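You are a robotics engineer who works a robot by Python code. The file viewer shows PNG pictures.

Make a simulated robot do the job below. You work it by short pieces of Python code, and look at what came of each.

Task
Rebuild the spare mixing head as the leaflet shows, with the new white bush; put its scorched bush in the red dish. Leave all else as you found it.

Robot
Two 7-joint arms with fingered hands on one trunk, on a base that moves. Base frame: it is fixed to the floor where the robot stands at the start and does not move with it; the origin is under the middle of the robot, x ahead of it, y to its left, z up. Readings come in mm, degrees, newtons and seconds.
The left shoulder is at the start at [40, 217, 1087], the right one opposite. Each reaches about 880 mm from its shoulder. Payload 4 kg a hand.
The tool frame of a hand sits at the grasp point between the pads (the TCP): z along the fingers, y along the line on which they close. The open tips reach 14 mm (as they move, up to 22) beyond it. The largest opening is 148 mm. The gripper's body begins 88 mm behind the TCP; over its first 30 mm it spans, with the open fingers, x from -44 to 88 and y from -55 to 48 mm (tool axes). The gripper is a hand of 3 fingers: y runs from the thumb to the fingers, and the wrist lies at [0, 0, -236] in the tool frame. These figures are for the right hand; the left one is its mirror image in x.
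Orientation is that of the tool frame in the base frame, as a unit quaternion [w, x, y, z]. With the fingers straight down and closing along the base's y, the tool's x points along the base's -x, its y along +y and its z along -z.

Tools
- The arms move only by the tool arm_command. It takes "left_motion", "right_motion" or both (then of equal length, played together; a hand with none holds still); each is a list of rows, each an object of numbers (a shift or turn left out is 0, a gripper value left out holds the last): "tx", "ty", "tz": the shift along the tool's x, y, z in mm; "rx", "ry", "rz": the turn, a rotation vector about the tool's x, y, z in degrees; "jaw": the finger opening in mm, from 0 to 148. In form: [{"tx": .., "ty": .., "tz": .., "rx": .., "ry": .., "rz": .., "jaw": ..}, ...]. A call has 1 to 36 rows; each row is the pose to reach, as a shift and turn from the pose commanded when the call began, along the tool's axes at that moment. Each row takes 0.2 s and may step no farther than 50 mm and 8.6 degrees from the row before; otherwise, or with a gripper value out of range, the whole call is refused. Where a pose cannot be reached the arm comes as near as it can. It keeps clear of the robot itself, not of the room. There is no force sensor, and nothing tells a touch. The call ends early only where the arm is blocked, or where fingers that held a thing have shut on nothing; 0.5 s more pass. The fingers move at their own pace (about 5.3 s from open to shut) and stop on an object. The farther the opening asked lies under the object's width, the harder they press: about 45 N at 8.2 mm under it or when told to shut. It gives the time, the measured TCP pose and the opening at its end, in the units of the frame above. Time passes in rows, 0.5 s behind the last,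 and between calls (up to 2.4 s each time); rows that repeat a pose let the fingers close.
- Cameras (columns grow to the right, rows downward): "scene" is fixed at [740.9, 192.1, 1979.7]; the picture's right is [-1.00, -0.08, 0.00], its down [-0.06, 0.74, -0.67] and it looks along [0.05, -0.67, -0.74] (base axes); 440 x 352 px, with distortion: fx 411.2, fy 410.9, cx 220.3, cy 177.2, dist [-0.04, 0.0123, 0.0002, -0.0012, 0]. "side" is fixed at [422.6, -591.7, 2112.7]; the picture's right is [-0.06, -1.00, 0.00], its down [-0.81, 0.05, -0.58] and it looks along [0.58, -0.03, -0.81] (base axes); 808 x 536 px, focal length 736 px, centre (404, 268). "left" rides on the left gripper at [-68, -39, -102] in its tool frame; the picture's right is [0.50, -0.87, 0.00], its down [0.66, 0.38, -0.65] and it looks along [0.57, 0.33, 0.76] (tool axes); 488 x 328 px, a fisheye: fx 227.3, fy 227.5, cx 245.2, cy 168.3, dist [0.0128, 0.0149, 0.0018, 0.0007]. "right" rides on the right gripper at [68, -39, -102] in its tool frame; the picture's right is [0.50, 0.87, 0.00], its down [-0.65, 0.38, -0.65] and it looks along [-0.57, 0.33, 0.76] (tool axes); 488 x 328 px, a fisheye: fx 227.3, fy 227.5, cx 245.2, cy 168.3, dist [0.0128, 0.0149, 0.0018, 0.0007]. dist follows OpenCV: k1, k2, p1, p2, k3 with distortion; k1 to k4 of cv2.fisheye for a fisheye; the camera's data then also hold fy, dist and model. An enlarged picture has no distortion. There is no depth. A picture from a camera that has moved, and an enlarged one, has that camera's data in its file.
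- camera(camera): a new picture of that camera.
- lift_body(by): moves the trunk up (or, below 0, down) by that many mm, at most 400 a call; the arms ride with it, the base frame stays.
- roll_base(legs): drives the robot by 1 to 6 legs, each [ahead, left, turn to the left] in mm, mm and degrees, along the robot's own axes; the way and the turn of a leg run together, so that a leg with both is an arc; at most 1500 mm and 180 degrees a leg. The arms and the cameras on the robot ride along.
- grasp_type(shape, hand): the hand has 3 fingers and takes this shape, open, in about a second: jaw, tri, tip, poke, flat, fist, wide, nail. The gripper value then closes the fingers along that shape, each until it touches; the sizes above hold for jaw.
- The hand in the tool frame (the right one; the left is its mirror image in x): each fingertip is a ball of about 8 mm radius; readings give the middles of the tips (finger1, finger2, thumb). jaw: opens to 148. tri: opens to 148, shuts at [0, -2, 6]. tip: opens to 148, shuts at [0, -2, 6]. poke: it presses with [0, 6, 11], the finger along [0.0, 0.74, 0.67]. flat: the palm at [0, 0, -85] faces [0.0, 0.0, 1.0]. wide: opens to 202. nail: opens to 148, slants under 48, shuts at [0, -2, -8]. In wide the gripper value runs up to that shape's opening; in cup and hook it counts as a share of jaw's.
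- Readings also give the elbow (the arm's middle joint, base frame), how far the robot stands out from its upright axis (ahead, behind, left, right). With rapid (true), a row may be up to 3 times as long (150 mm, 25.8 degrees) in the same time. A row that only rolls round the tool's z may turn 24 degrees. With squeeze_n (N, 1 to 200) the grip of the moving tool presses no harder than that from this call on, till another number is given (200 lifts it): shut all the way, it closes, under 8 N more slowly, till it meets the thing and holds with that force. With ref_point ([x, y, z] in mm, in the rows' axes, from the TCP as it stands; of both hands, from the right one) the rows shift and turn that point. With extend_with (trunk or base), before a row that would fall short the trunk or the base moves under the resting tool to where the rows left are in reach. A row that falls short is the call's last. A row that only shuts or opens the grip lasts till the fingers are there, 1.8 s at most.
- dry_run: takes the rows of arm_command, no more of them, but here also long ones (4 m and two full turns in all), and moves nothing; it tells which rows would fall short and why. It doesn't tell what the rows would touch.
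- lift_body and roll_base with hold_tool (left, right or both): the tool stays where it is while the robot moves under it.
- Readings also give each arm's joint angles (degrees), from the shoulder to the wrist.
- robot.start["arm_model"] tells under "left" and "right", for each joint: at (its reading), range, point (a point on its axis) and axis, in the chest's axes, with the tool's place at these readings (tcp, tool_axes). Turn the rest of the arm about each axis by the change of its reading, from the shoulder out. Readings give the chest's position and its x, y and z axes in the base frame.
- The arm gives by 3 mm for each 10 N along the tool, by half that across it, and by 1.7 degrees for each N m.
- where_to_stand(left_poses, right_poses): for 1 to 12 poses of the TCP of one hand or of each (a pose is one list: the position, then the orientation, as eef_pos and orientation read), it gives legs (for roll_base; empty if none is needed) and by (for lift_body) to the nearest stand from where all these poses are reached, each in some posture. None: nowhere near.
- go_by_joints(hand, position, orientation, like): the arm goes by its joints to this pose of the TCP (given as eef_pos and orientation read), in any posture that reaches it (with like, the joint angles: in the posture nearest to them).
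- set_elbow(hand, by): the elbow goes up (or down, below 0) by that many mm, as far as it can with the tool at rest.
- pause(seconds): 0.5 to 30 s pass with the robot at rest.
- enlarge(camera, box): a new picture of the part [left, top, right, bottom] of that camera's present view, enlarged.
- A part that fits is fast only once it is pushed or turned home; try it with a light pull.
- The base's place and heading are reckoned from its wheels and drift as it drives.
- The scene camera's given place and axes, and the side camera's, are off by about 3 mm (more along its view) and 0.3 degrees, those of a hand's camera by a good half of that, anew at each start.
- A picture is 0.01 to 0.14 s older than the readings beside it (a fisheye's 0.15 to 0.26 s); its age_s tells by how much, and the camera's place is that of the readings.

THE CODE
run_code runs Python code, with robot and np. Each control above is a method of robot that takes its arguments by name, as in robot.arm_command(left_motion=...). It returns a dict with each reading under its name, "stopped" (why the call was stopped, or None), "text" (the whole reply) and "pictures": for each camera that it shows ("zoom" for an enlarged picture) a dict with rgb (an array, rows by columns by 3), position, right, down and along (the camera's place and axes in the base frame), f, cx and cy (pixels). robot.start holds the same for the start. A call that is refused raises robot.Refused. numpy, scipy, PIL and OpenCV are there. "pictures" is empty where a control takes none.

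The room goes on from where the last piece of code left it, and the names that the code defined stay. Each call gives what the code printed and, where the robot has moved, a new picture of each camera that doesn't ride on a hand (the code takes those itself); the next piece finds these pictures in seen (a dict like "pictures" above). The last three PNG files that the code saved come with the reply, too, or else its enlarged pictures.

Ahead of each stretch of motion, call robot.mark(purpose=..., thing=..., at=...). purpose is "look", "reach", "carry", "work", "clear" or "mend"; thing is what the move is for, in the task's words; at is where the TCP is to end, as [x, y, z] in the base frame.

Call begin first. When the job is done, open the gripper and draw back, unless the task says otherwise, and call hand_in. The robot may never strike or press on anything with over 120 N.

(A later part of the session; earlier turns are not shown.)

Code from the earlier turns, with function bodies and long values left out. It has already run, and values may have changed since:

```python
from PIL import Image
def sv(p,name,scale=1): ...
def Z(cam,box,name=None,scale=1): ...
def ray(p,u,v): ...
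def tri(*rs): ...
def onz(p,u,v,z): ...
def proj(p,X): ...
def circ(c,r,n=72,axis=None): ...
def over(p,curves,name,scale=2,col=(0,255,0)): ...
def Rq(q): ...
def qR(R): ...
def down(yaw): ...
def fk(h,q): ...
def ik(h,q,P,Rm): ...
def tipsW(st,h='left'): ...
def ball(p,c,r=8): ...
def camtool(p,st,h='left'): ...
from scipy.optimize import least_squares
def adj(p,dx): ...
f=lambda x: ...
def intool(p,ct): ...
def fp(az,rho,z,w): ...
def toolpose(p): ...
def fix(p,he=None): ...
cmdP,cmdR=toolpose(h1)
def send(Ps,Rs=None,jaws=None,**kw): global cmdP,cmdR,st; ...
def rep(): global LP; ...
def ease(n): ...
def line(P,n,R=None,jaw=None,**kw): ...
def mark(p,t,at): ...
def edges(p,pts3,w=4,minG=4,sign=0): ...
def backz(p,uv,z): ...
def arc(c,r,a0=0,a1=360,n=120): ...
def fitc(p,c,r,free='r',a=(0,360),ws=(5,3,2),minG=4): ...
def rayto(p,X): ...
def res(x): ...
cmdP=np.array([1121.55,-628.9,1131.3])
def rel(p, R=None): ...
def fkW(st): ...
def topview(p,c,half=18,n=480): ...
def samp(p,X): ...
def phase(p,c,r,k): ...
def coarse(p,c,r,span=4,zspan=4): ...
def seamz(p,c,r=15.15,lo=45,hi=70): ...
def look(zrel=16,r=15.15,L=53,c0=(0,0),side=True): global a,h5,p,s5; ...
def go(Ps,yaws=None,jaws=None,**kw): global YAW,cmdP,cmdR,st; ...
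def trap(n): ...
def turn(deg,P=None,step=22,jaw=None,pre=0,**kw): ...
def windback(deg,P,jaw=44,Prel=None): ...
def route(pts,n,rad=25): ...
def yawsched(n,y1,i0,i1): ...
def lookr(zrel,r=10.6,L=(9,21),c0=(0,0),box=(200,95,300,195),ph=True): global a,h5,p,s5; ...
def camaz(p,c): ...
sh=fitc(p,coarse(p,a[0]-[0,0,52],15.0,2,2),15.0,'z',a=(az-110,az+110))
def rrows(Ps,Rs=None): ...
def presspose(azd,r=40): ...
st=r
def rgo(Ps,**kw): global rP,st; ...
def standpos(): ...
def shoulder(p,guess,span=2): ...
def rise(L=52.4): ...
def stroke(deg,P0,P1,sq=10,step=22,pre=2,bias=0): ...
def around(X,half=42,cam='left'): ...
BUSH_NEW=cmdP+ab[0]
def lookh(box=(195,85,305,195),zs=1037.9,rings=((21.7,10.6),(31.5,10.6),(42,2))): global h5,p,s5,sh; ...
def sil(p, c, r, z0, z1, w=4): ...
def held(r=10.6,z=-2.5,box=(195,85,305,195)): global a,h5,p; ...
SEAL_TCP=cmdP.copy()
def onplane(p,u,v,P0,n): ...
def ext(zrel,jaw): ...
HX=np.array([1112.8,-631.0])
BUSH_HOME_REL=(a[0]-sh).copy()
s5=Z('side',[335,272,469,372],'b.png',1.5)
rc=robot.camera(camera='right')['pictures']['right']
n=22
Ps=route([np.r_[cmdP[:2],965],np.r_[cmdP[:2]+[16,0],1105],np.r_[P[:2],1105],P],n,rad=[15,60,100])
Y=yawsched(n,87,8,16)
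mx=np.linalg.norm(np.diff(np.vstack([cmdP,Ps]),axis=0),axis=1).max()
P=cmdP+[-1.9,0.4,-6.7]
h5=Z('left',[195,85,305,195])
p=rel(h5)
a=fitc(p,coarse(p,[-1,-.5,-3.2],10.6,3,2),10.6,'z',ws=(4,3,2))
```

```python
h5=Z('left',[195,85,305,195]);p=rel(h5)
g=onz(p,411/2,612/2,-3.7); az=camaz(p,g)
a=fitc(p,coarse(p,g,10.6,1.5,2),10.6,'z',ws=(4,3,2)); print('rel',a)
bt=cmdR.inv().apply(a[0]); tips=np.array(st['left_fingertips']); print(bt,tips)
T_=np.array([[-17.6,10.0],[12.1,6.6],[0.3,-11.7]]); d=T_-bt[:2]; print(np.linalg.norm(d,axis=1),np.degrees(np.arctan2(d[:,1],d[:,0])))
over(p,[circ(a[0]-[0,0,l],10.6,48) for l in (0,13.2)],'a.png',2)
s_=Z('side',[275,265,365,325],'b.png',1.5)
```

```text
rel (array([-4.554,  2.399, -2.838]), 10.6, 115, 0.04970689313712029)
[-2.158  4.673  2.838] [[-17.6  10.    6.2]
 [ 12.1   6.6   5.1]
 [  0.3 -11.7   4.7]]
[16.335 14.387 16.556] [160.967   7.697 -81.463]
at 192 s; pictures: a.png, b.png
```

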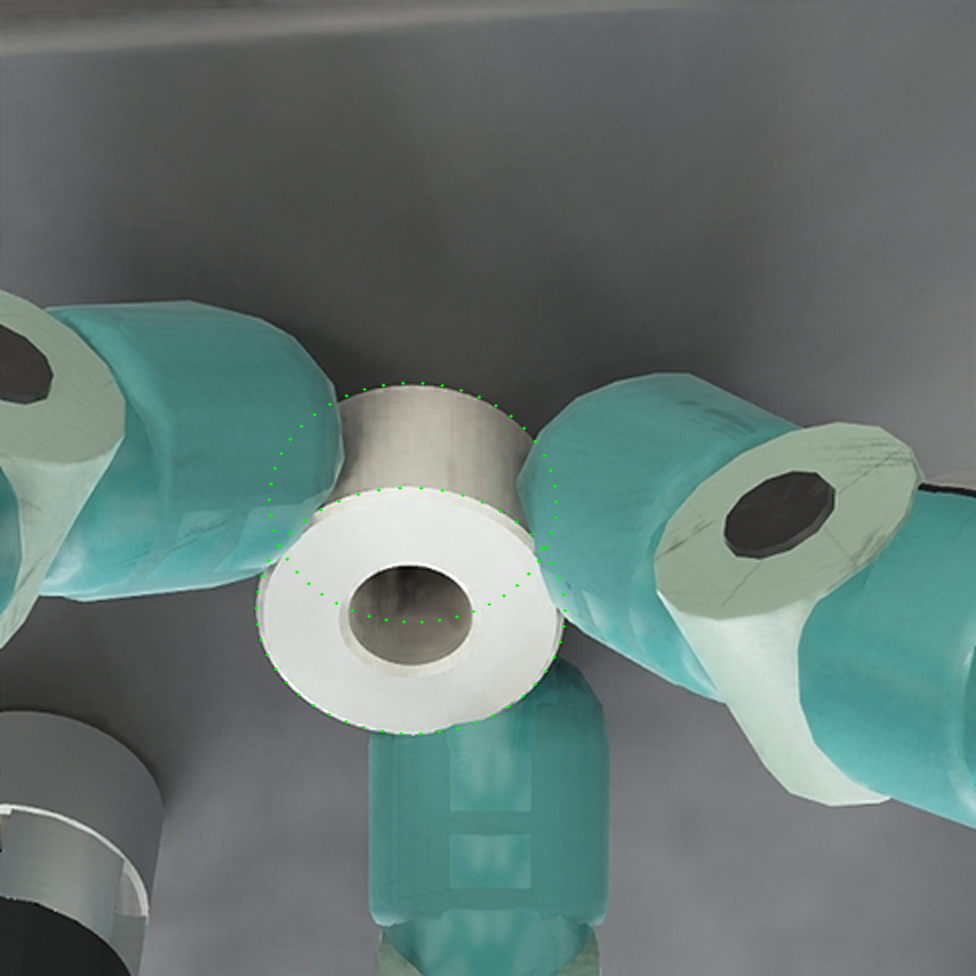

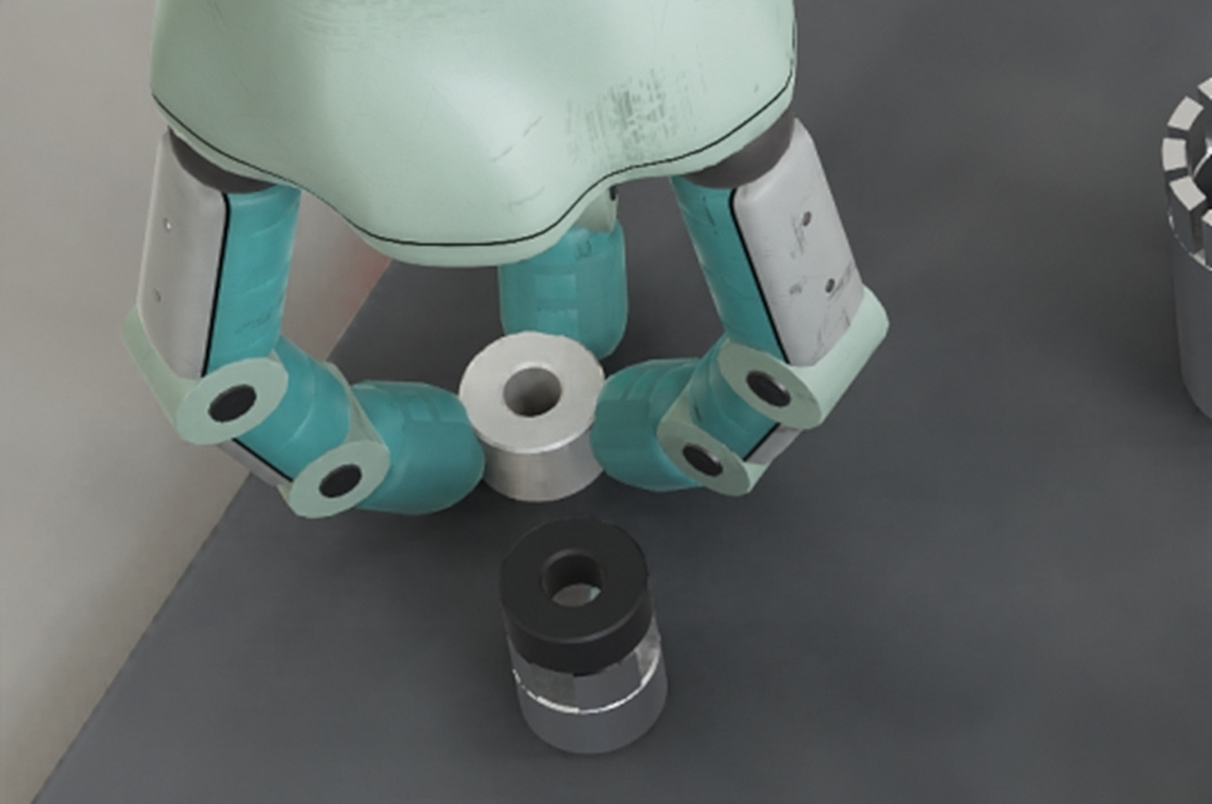

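```python
P=cmdP+[0,0,12]
mark('carry','new white bush',np.r_[HX,1063])
go([cmdP+(P-cmdP)*k for k in ease(4)])
def ring(c,r,n,a0=0,a1=360,m=121):
    n=np.array(n,float); n/=np.linalg.norm(n); e1=np.cross([0,1,0],n); e1/=np.linalg.norm(e1); e2=np.cross(n,e1); t=np.radians(np.linspace(a0,a1,m))
    return np.array(c)+r*(np.cos(t)[:,None]*e1+np.sin(t)[:,None]*e2)
def pose(p,c,r=10.6,L=13.1,rb=None,at=(0,360),ab=35,n0=(0,0)):
    # top rim and the near arc of the bottom rim -> centre of top, axis
    rb=r if rb is None else rb; x=np.r_[c,n0]; az=camaz(p,c)
    def back(uv,c_,n_):
        D=np.array([ray(p,u,v)[1] for u,v in uv]); o=np.array(p['position']); return o+D*(((c_-o)@n_)/(D@n_))[:,None]
    for w in (6,4,2):
        nn=np.r_[x[3:5],1]; nn/=np.linalg.norm(nn)
        u1=edges(p,ring(x[:3],r,nn,*at),min(w,3),4); u2=edges(p,ring(x[:3]-L*nn,rb,nn,az-ab,az+ab,41),w,3)
        def f(x):
            nn=np.r_[x[3:5],1]; nn/=np.linalg.norm(nn); cb=x[:3]-L*nn
            return np.r_[np.linalg.norm(back(u1,x[:3],nn)-x[:3],axis=1)-r,np.linalg.norm(back(u2,cb,nn)-cb,axis=1)-rb]
        o=least_squares(f,x,loss='cauchy',f_scale=.08); x=o.x
    nn=np.r_[x[3:5],1]; nn/=np.linalg.norm(nn)
    print('top',x[:3].round(2),'tilt deg',np.degrees(nn[:2]).round(2),'bottom',(x[:3]-L*nn).round(2),len(u1),len(u2),np.median(abs(o.fun)).round(3))
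    return x[:3],nn
print('on mat:'); pose(p,a[0])
h5=Z('left',[195,85,305,195]);p=rel(h5)
a=fitc(p,coarse(p,[-3,1,-3],10.6,4,2),10.6,'z',ws=(4,3,2)); print('rel',a)
c_,n_=pose(p,a[0])
over(p,[ring(c_,10.6,n_,m=49),ring(c_-13.1*n_,10.6,n_,m=49)],'a.png',2)
s_=Z('side',[275,265,365,325],'b.png',1.5)
```

```text
t 193.2 cmd [1229.29 -475.73  936.3 ] read [1229.8, -476.9, 935.1] campose [1228.66 -476.94  935.81] zaxis [ 0.002 -0.006 -1.   ] w 15.3 tips [[-17.6, 10.0, 6.2], [12.1, 6.6, 5.1], [0.3, -11.7, 4.7]] chest [630.1, -520.8, 1186.0]
   yaw 87.0 joints [95.4, 55.9, -100.2, 97.8, -119.0, 100.5, 37.8]
on mat:
top [-4.73  2.18 -3.21] tilt deg [0.01 0.72] bottom [ -4.73   2.02 -16.31] 116 39 0.018
rel (array([-4.578,  2.376, -2.898]), 10.6, 113, 0.0543168327451351)
top [-4.8   2.14 -3.33] tilt deg [-0.36  1.21] bottom [ -4.71   1.87 -16.42] 115 39 0.019
at 193 s; pictures: scene, side, a.png, b.png
```

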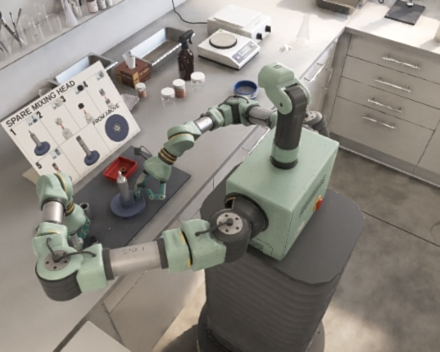

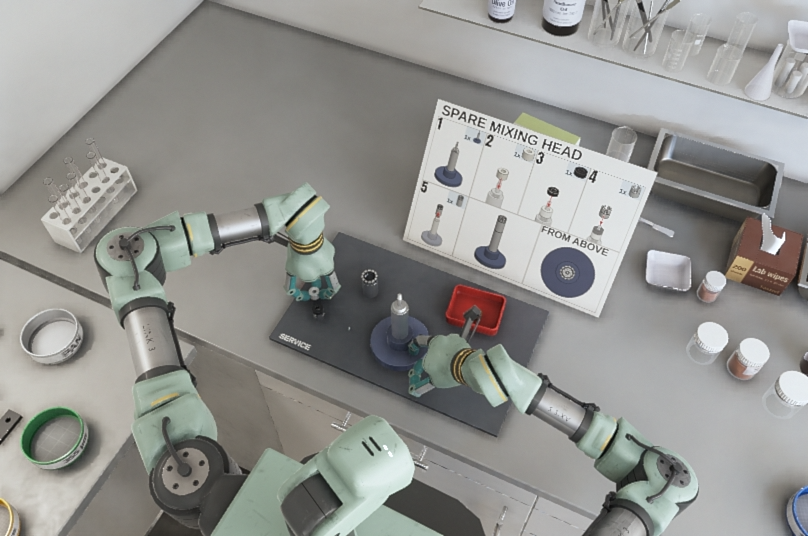

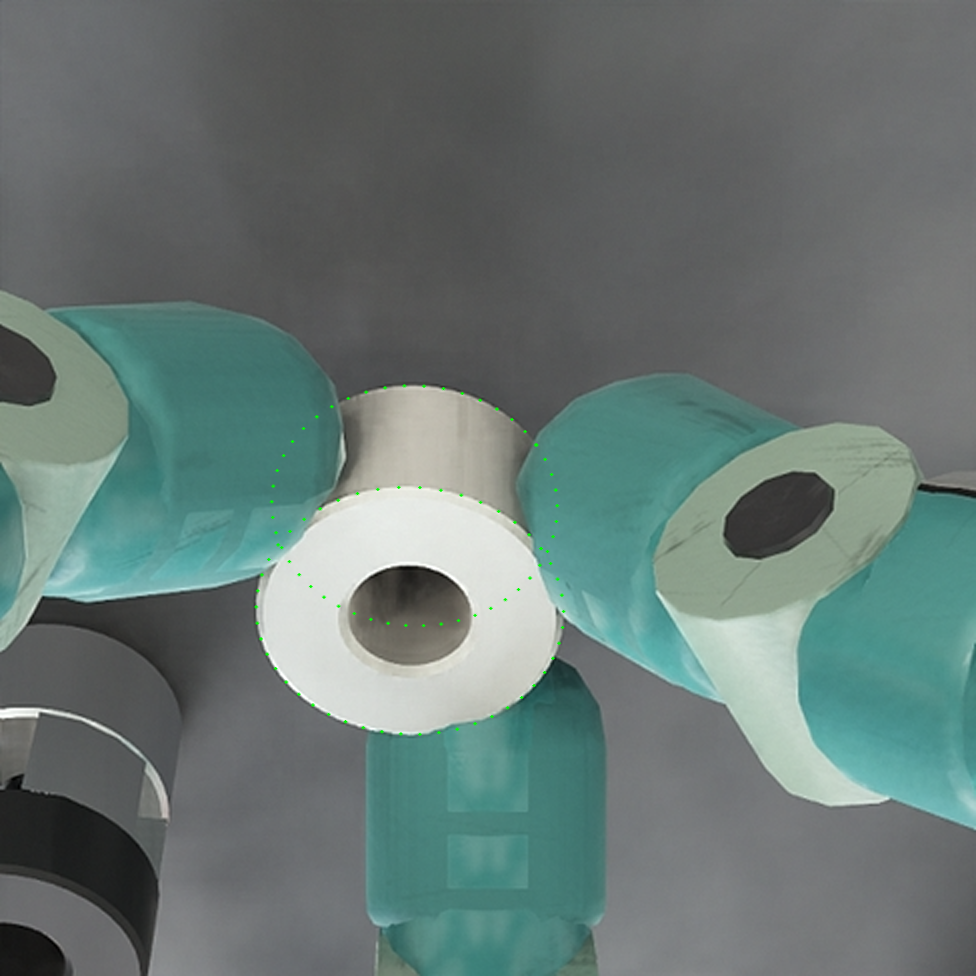

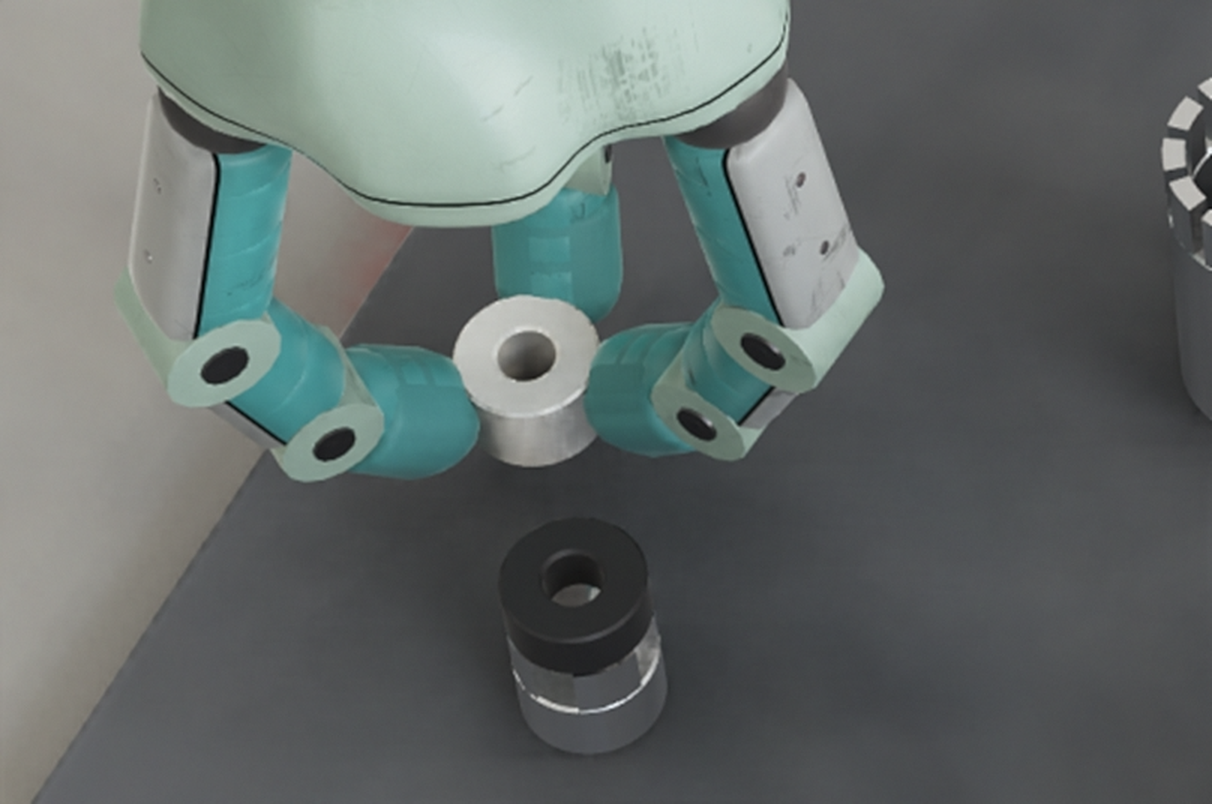

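```python
BB=c_-13.1*n_
P=np.array([1115.9,-634.4,1098.0])
n=16
Ps=route([np.r_[cmdP[:2],1120],np.r_[P[:2],1120],P],n,rad=[70,18])
mx=np.linalg.norm(np.diff(np.vstack([cmdP,Ps]),axis=0),axis=1).max(); print(mx,np.round(Ps).tolist()); assert mx<50
go(Ps)
lookh(box=(190,70,300,180),zs=1036.8,rings=((8.2,11.5),(31,4),(40.6,3)))
c_,n_=pose(p,c_)
print('shoulder - bush bottom',sh-(c_-13.1*n_))
over(p,[ring(c_,10.6,n_,m=49),ring(c_-13.1*n_,10.6,n_,m=49),ring(c_-13.1*n_,4.2,n_,m=25),circ(sh,15),circ(sh+[0,0,41],3)],'a.png',2)
```

```text
33.97713552596342 [[1229.0, -476.0, 940.0], [1229.0, -476.0, 952.0], [1229.0, -476.0, 970.0], [1229.0, -476.0, 994.0], [1229.0, -476.0, 1022.0], [1229.0, -476.0, 1053.0], [1226.0, -481.0, 1085.0], [1213.0, -499.0, 1110.0], [1194.0, -525.0, 1120.0], [1175.0, -552.0, 1120.0], [1157.0, -577.0, 1120.0], [1140.0, -600.0, 1120.0], [1127.0, -619.0, 1120.0], [1118.0, -632.0, 1113.0], [1116.0, -634.0, 1102.0], [1116.0, -634.0, 1098.0]]
t 196.9 cmd [1115.9 -634.4 1098. ] read [1117.1, -632.7, 1098.5] campose [1116.   -634.32 1098.71] zaxis [ 0.002 -0.004 -1.   ] w 15.2 tips [[-17.6, 10.0, 6.2], [12.1, 6.6, 5.1], [-0.4, -10.7, 5.2]] chest [628.1, -521.5, 1185.1]
   yaw 87.0 joints [109.4, 33.2, -90.7, 99.4, -113.3, 119.5, 53.7]
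shoulder rel (array([ -5.223,  -0.695, -62.644]), 15.0, 120, 0.018926119101307037) cmd+rel [1110.677 -635.095 1035.356] stand [0.42 3.01]
top [-4.97  2.38 -3.2 ] tilt deg [-0.87  1.37] bottom [ -4.77   2.07 -16.29] 103 34 0.022
shoulder - bush bottom [ -0.456  -2.763 -46.353]
at 197 s; pictures: scene, side, b.png, a.png
```

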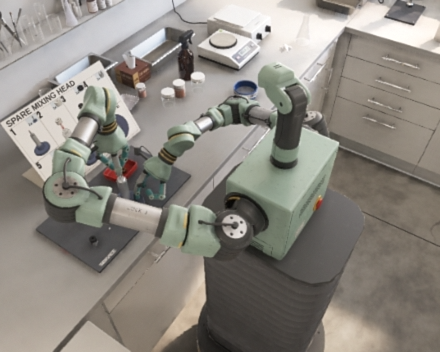

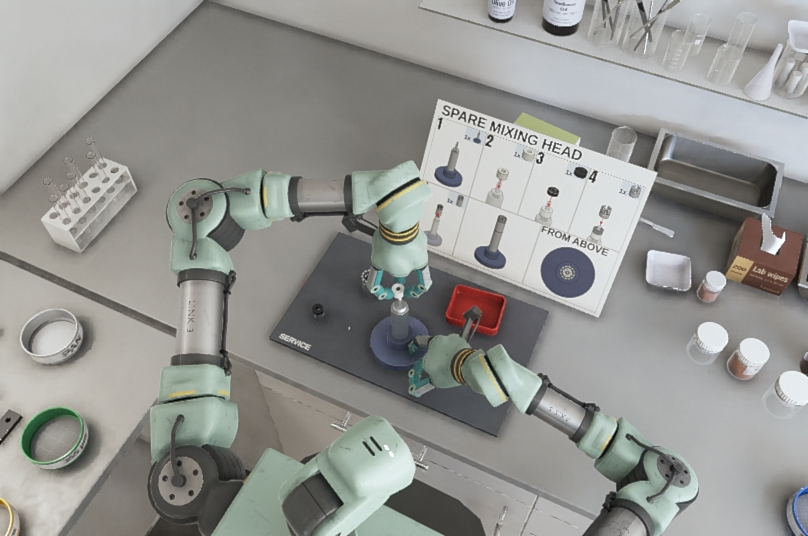

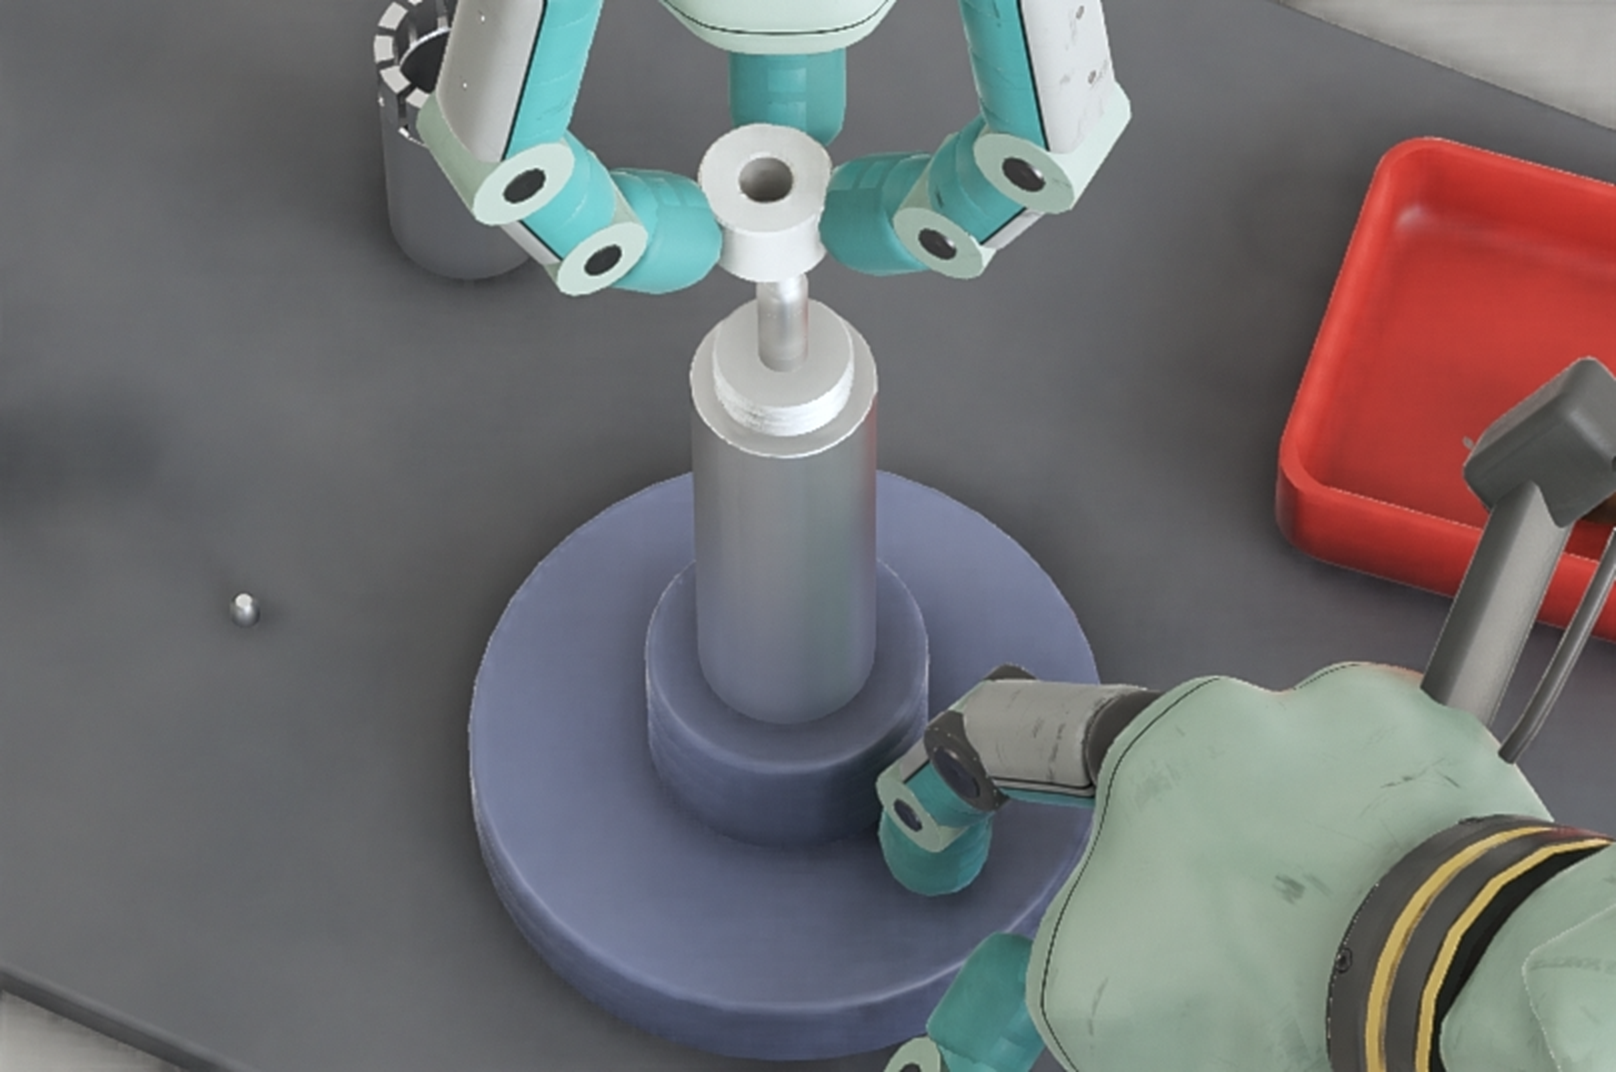

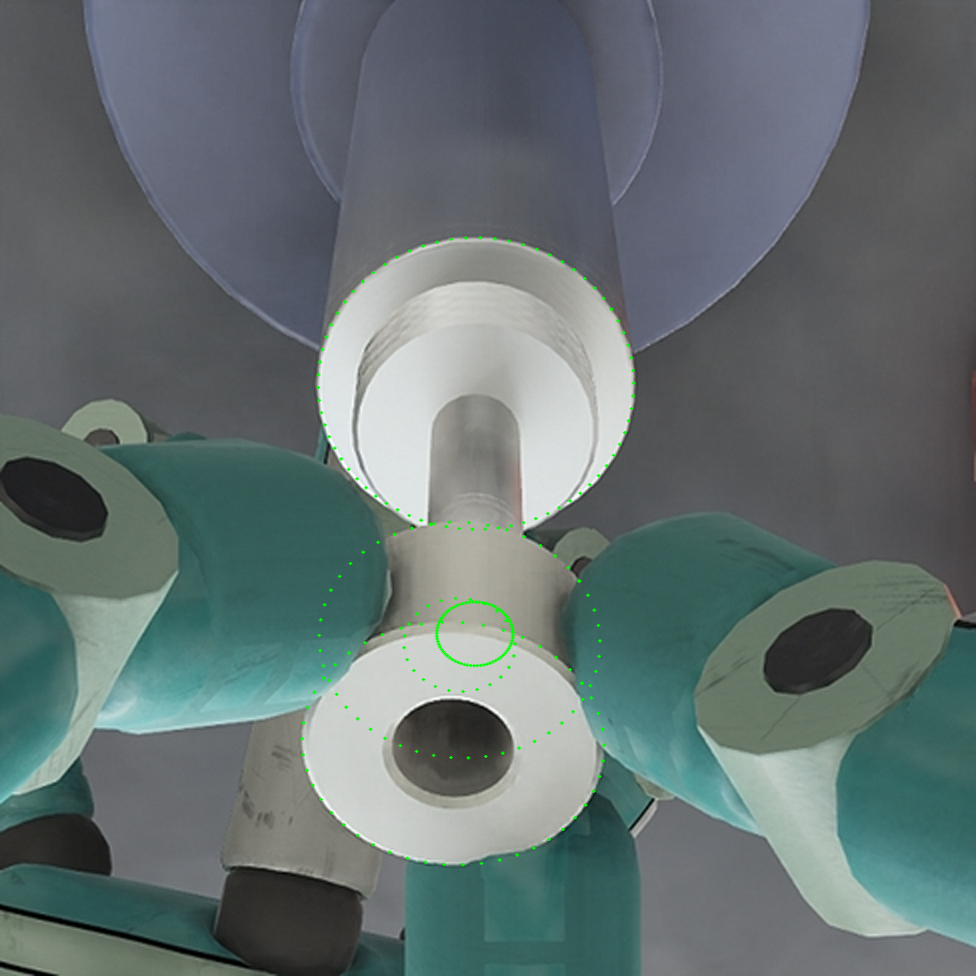

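```python
P=cmdP+[-0.2,-2.1,-3.5]
mark('carry','new white bush',np.r_[P[:2],1062])
go([cmdP+(P-cmdP)*k for k in ease(3)])
def align(L=13.1,r=10.6,box=(190,75,300,185),ab=35):
    global c_,n_
    lookh(box=box,zs=1036.3,rings=())
    c_,n_=pose(p,c_,r,L,ab=ab)
    print('shoulder - part bottom',(sh-(c_-L*n_)).round(2),' top',(sh-c_).round(2))
    over(p,[ring(c_,r,n_,m=49),ring(c_-L*n_,r,n_,m=49),circ(sh,15),circ(sh+[0,0,41],3)],'a.png',2)
    # side camera: shoulder and part top
    zs=1030.6; S=fitc(s5,coarse(s5,[1108.6,-623.7,zs],15,3,0),15,'n',a=(110,250),minG=2,ws=(4,3,2))[0]
    h=(c_-sh)[2]; Tp=fitc(s5,coarse(s5,S+(c_-sh),r,2,0),r,'n',minG=2,ws=(3,2))[0]
    print('side: shoulder - top',(S-Tp).round(2))
    over(s5,[circ(S,15,36),circ(Tp,r,36)],'b.png',2); Image.open('b.png').crop((380,0,1180,560)).save('b.png')
align()
```

```text
t 197.8 cmd [1115.7 -636.5 1094.5] read [1116.9, -635.2, 1094.4] campose [1117.86 -636.32 1095.09] zaxis [ 0.001 -0.005 -1.   ] w 15.2 tips [[-17.6, 10.0, 6.2], [12.1, 6.6, 5.1], [-0.4, -10.7, 5.2]] chest [628.1, -521.5, 1185.1]
   yaw 87.0 joints [108.9, 33.0, -90.7, 99.4, -113.5, 119.0, 54.2]
shoulder rel (array([ -5.44 ,   2.011, -57.98 ]), 15.0, 120, 0.01952511647849864) cmd+rel [1110.26  -634.489 1036.52 ] stand [0.43 2.98]
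top [-4.95  2.37 -3.14] tilt deg [-0.72  1.38] bottom [ -4.78   2.06 -16.24] 108 35 0.021
shoulder - part bottom [ -0.66  -0.05 -41.74]  top [ -0.49  -0.36 -54.84]
side: shoulder - top [ -0.01   0.12 -54.61]
at 198 s; pictures: scene, side, a.png, b.png
```

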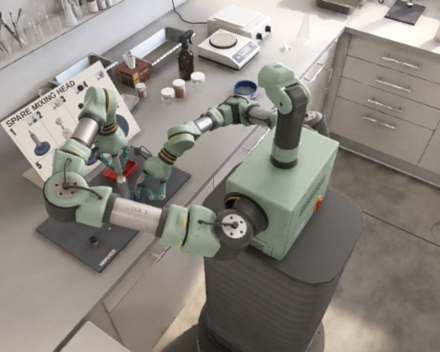

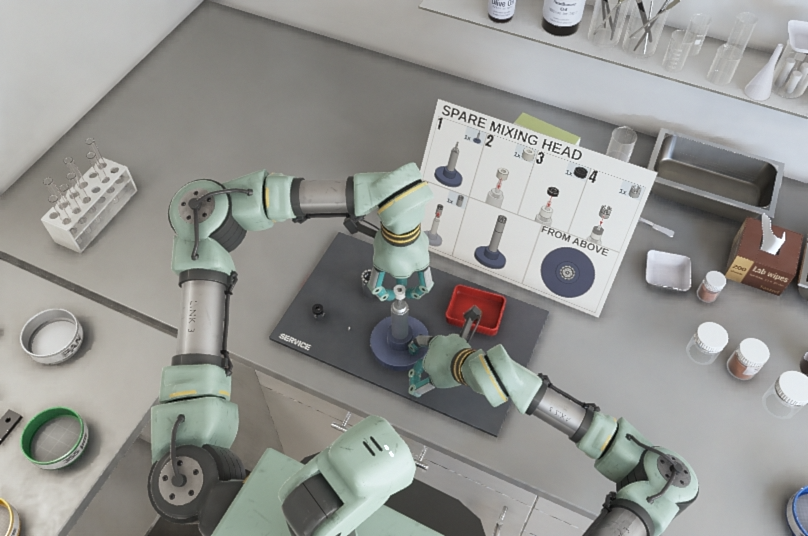

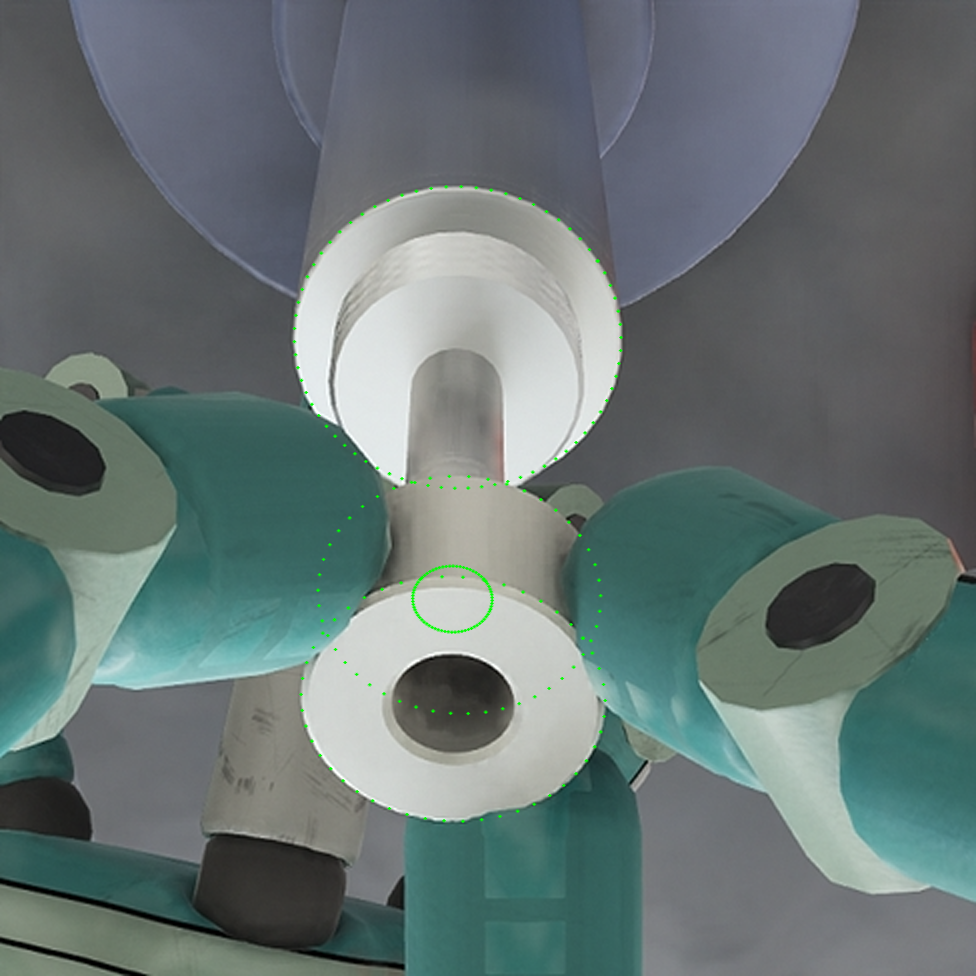

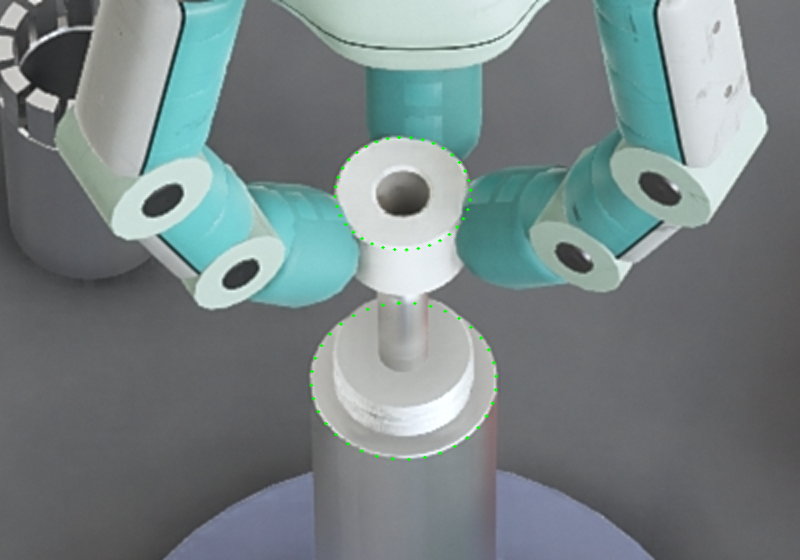

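```python
P=cmdP+[0.1,0.2,-15]
go([cmdP+(P-cmdP)*k for k in ease(6)])
align(box=(190,85,300,195))
```

```text
t 199.3 cmd [1115.8 -636.3 1079.5] read [1117.6, -635.8, 1078.9] campose [1115.33 -636.99 1079.22] zaxis [ 0.001 -0.004 -1.   ] w 15.3 tips [[-17.6, 10.0, 6.2], [12.1, 6.6, 5.1], [-0.4, -10.7, 5.2]] chest [628.2, -521.1, 1185.1]
   yaw 87.0 joints [107.2, 33.1, -90.7, 100.5, -114.2, 117.7, 55.6]
shoulder rel (array([ -4.623,   2.385, -43.257]), 15.0, 120, 0.017944012578936963) cmd+rel [1111.177 -633.915 1036.243] stand [0.36 2.87]
top [-5.07  2.43 -3.19] tilt deg [-2.16  0.07] bottom [ -4.57   2.41 -16.28] 111 38 0.017
shoulder - part bottom [ -0.05  -0.03 -26.97]  top [  0.44  -0.04 -40.07]
side: shoulder - top [  0.71   0.21 -40.07]
at 199 s; pictures: scene, side, a.png, b.png
```

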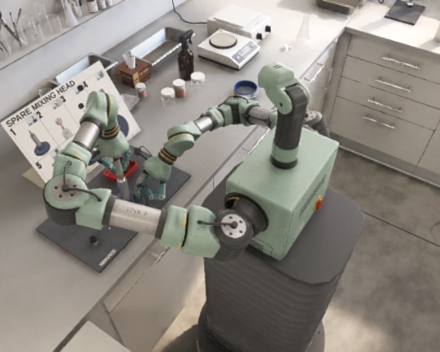

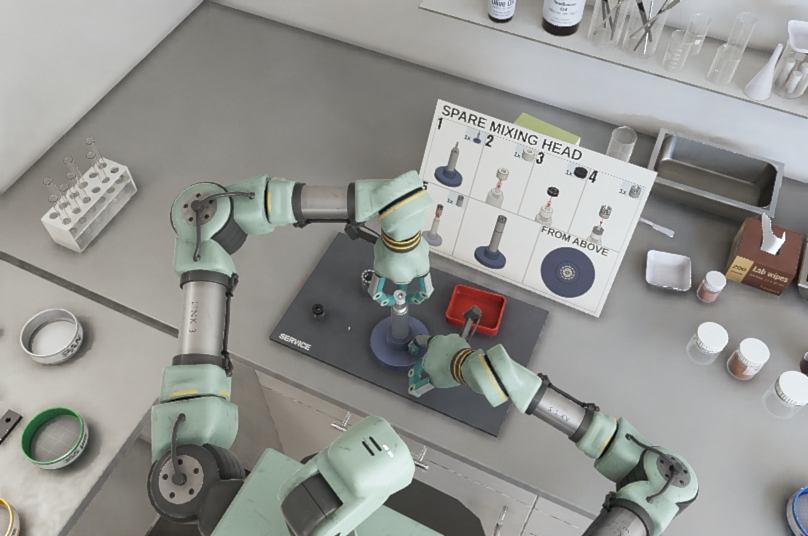

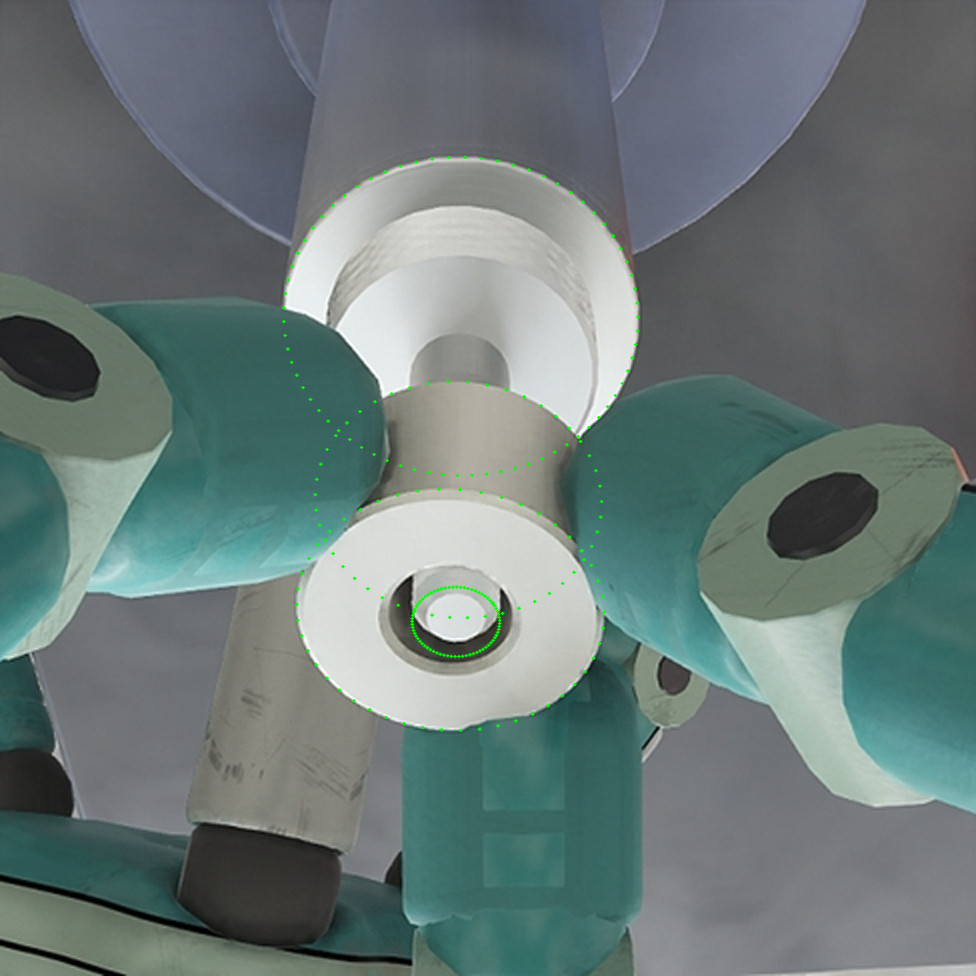

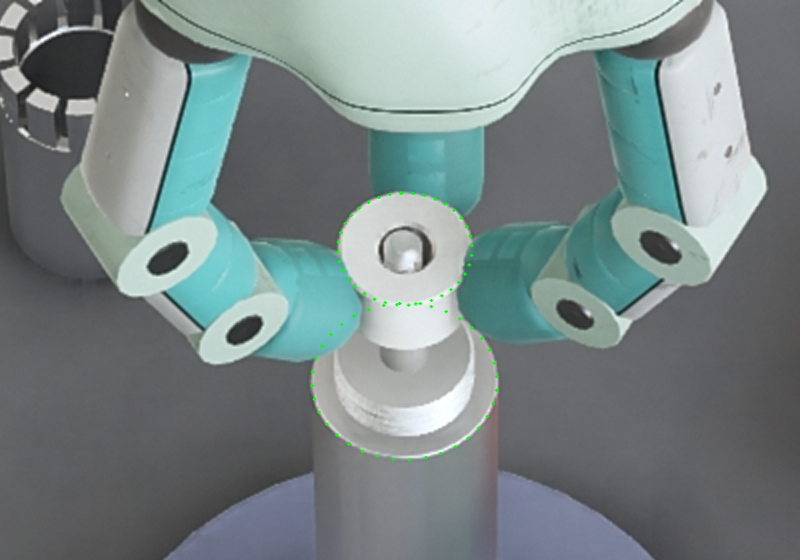

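```python
P=cmdP+[1.0,0.5,-17.9]
go([cmdP+(P-cmdP)*np.array([min(1,k*1.5+.1),min(1,k*1.5+.1),k]) for k in ease(6)])
align(box=(190,85,300,195))
```

```text
t 200.7 cmd [1116.8 -635.8 1061.6] read [1116.0, -636.2, 1063.6] campose [1116.09 -636.71 1062.81] zaxis [ 0.002 -0.004 -1.   ] w 15.8 tips [[-17.6, 10.0, 6.2], [12.1, 6.6, 5.1], [-0.2, -12.0, 5.0]] chest [628.0, -521.4, 1185.1]
   yaw 87.0 joints [105.2, 33.6, -90.8, 101.7, -115.1, 116.1, 57.0]
shoulder rel (array([ -4.653,   2.279, -25.681]), 15.0, 89, 0.02222747562536931) cmd+rel [1112.147 -633.521 1035.919] stand [0.4  2.66]
top [-5.    2.05 -3.25] tilt deg [-4.03  0.74] bottom [ -4.08   1.88 -16.32] 92 32 0.071
shoulder - part bottom [-0.58  0.4  -9.36]  top [  0.34   0.23 -22.43]
side: shoulder - top [  2.1    3.24 -21.34]
at 201 s; pictures: scene, side, a.png, b.png
```

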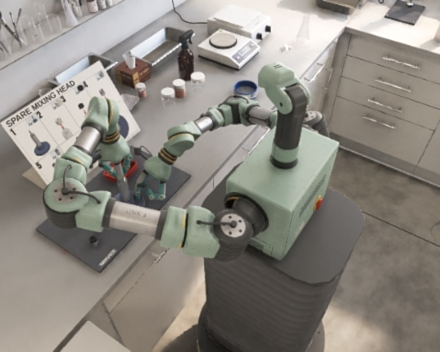

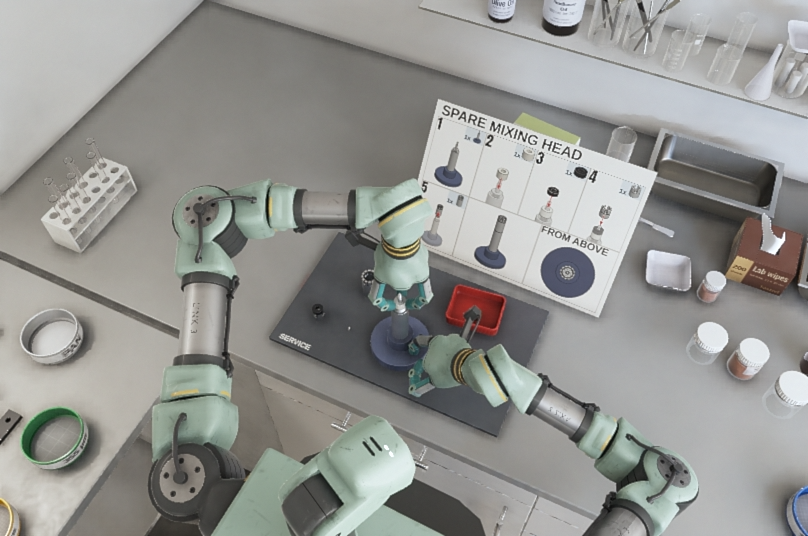

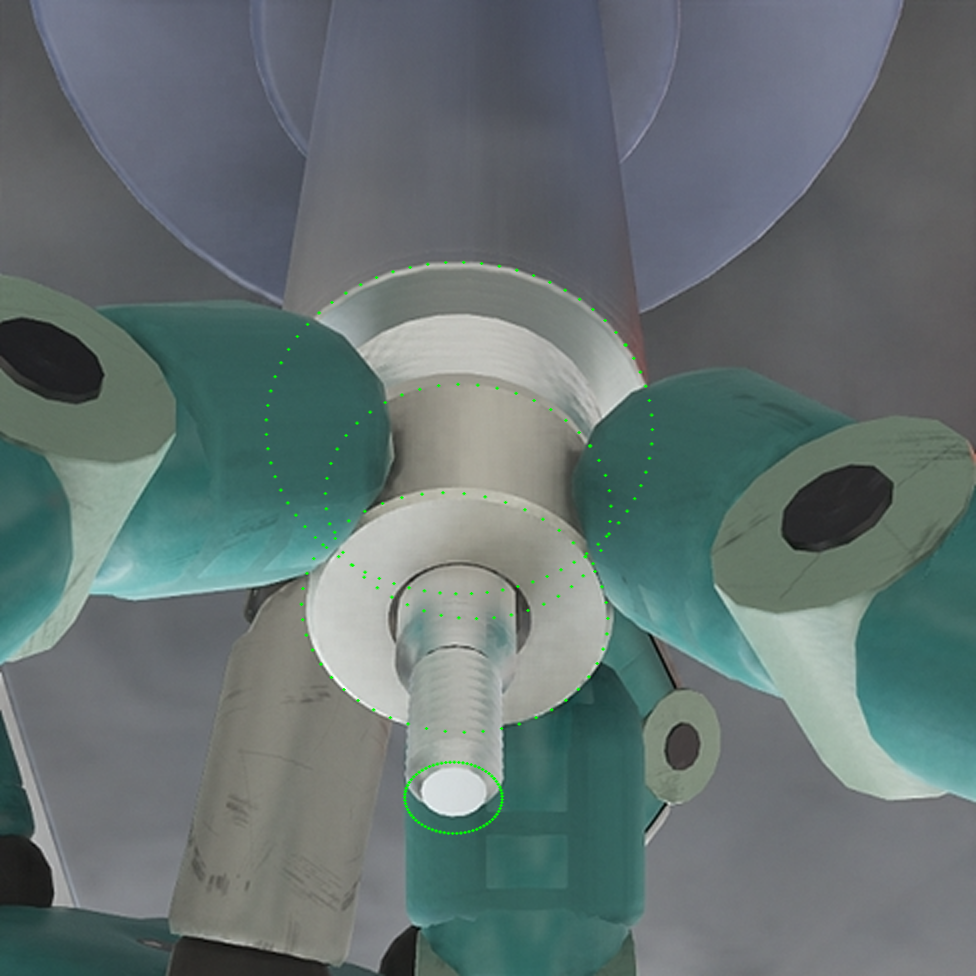

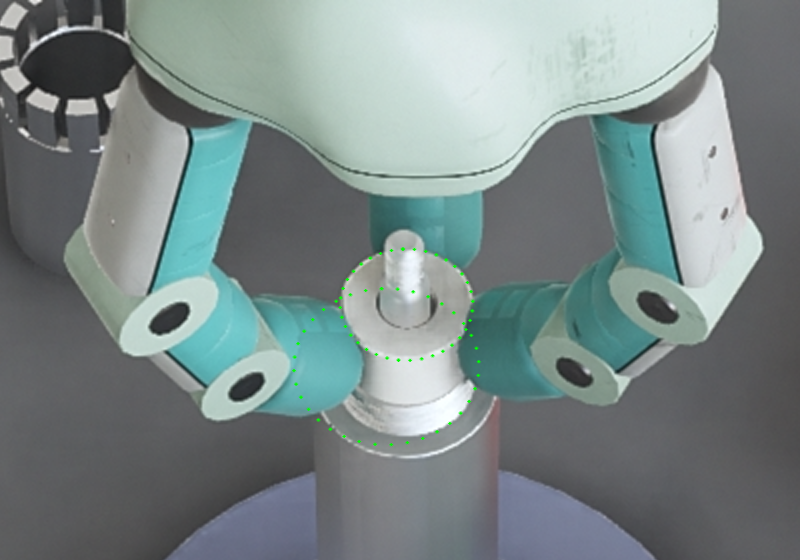

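```python
P=cmdP.copy()
mark('clear','new white bush',P)
go([P],jaws=[35])
lookh(rings=((22.5,10.6),)); a=fitc(p,coarse(p,sh+[0,0,22.5],10.6,2,2),10.6,'z',ws=(4,3,2)); print('bush top',a,a[0]-sh,'old',BUSH_HOME_REL)
Image.open('a.png').save('c.png')
assert abs((a[0]-sh)[2]-23)<1.5
P=SEAL_TCP.copy()
mark('reach','black seal',P)
n=17
Ps=route([np.r_[cmdP[:2]+[-3,2],1118],np.r_[P[:2],1118],P],n,rad=[20,70])
mx=np.linalg.norm(np.diff(np.vstack([cmdP,Ps]),axis=0),axis=1).max(); print(mx,np.round(Ps).tolist()); assert mx<50
go(Ps)
h5=Z('left',[195,85,305,195]);p=rel(h5); sv(h5,'a.png',2)
s_=Z('side',[275,275,365,335],'b.png',1.5)
```

```text
t 202.3 cmd [1116.8 -635.8 1061.6] read [1116.5, -635.0, 1062.1] campose [1116.35 -635.68 1060.24] zaxis [ 0.001 -0.005 -1.   ] w 35.8 tips [[-22.0, 12.6, 6.6], [20.5, 13.0, 6.8], [0.1, -25.0, 5.8]] chest [628.1, -521.5, 1185.1]
   yaw 87.0 joints [105.1, 33.7, -90.9, 101.8, -115.2, 116.0, 57.0]
shoulder rel (array([ -5.27 ,   1.637, -24.124]), 15.0, 100, 0.029343344501230106) cmd+rel [1111.53  -634.163 1037.476] stand [0.38 2.65]
bush top (array([-4.859,  1.786, -1.441]), 10.6, 108, 0.031070001148838067) [ 0.411  0.149 22.683] old [ 0.249  0.562 23.052]
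32.21415961319031 [[1117.0, -636.0, 1065.0], [1116.0, -635.0, 1076.0], [1115.0, -635.0, 1092.0], [1116.0, -630.0, 1112.0], [1126.0, -608.0, 1118.0], [1137.0, -582.0, 1118.0], [1150.0, -554.0, 1118.0], [1164.0, -525.0, 1116.0], [1176.0, -498.0, 1102.0], [1182.0, -484.0, 1075.0], [1184.0, -481.0, 1044.0], [1184.0, -481.0, 1016.0], [1184.0, -481.0, 990.0], [1184.0, -481.0, 969.0], [1184.0, -481.0, 952.0], [1184.0, -481.0, 942.0], [1184.0, -481.0, 938.0]]
t 206.1 cmd [1183.6 -480.9  938.3] read [1183.1, -480.7, 938.0] campose [1182.58 -481.76  938.27] zaxis [ 0.001 -0.006 -1.   ] w 35.8 tips [[-22.0, 12.6, 6.6], [22.1, 13.1, 5.7], [0.1, -25.0, 5.8]] chest [628.9, -521.0, 1184.5]
   yaw 87.0 joints [94.4, 57.7, -98.0, 108.6, -121.2, 102.4, 46.1]
at 206 s; pictures: scene, side, c.png, a.png, b.png
```

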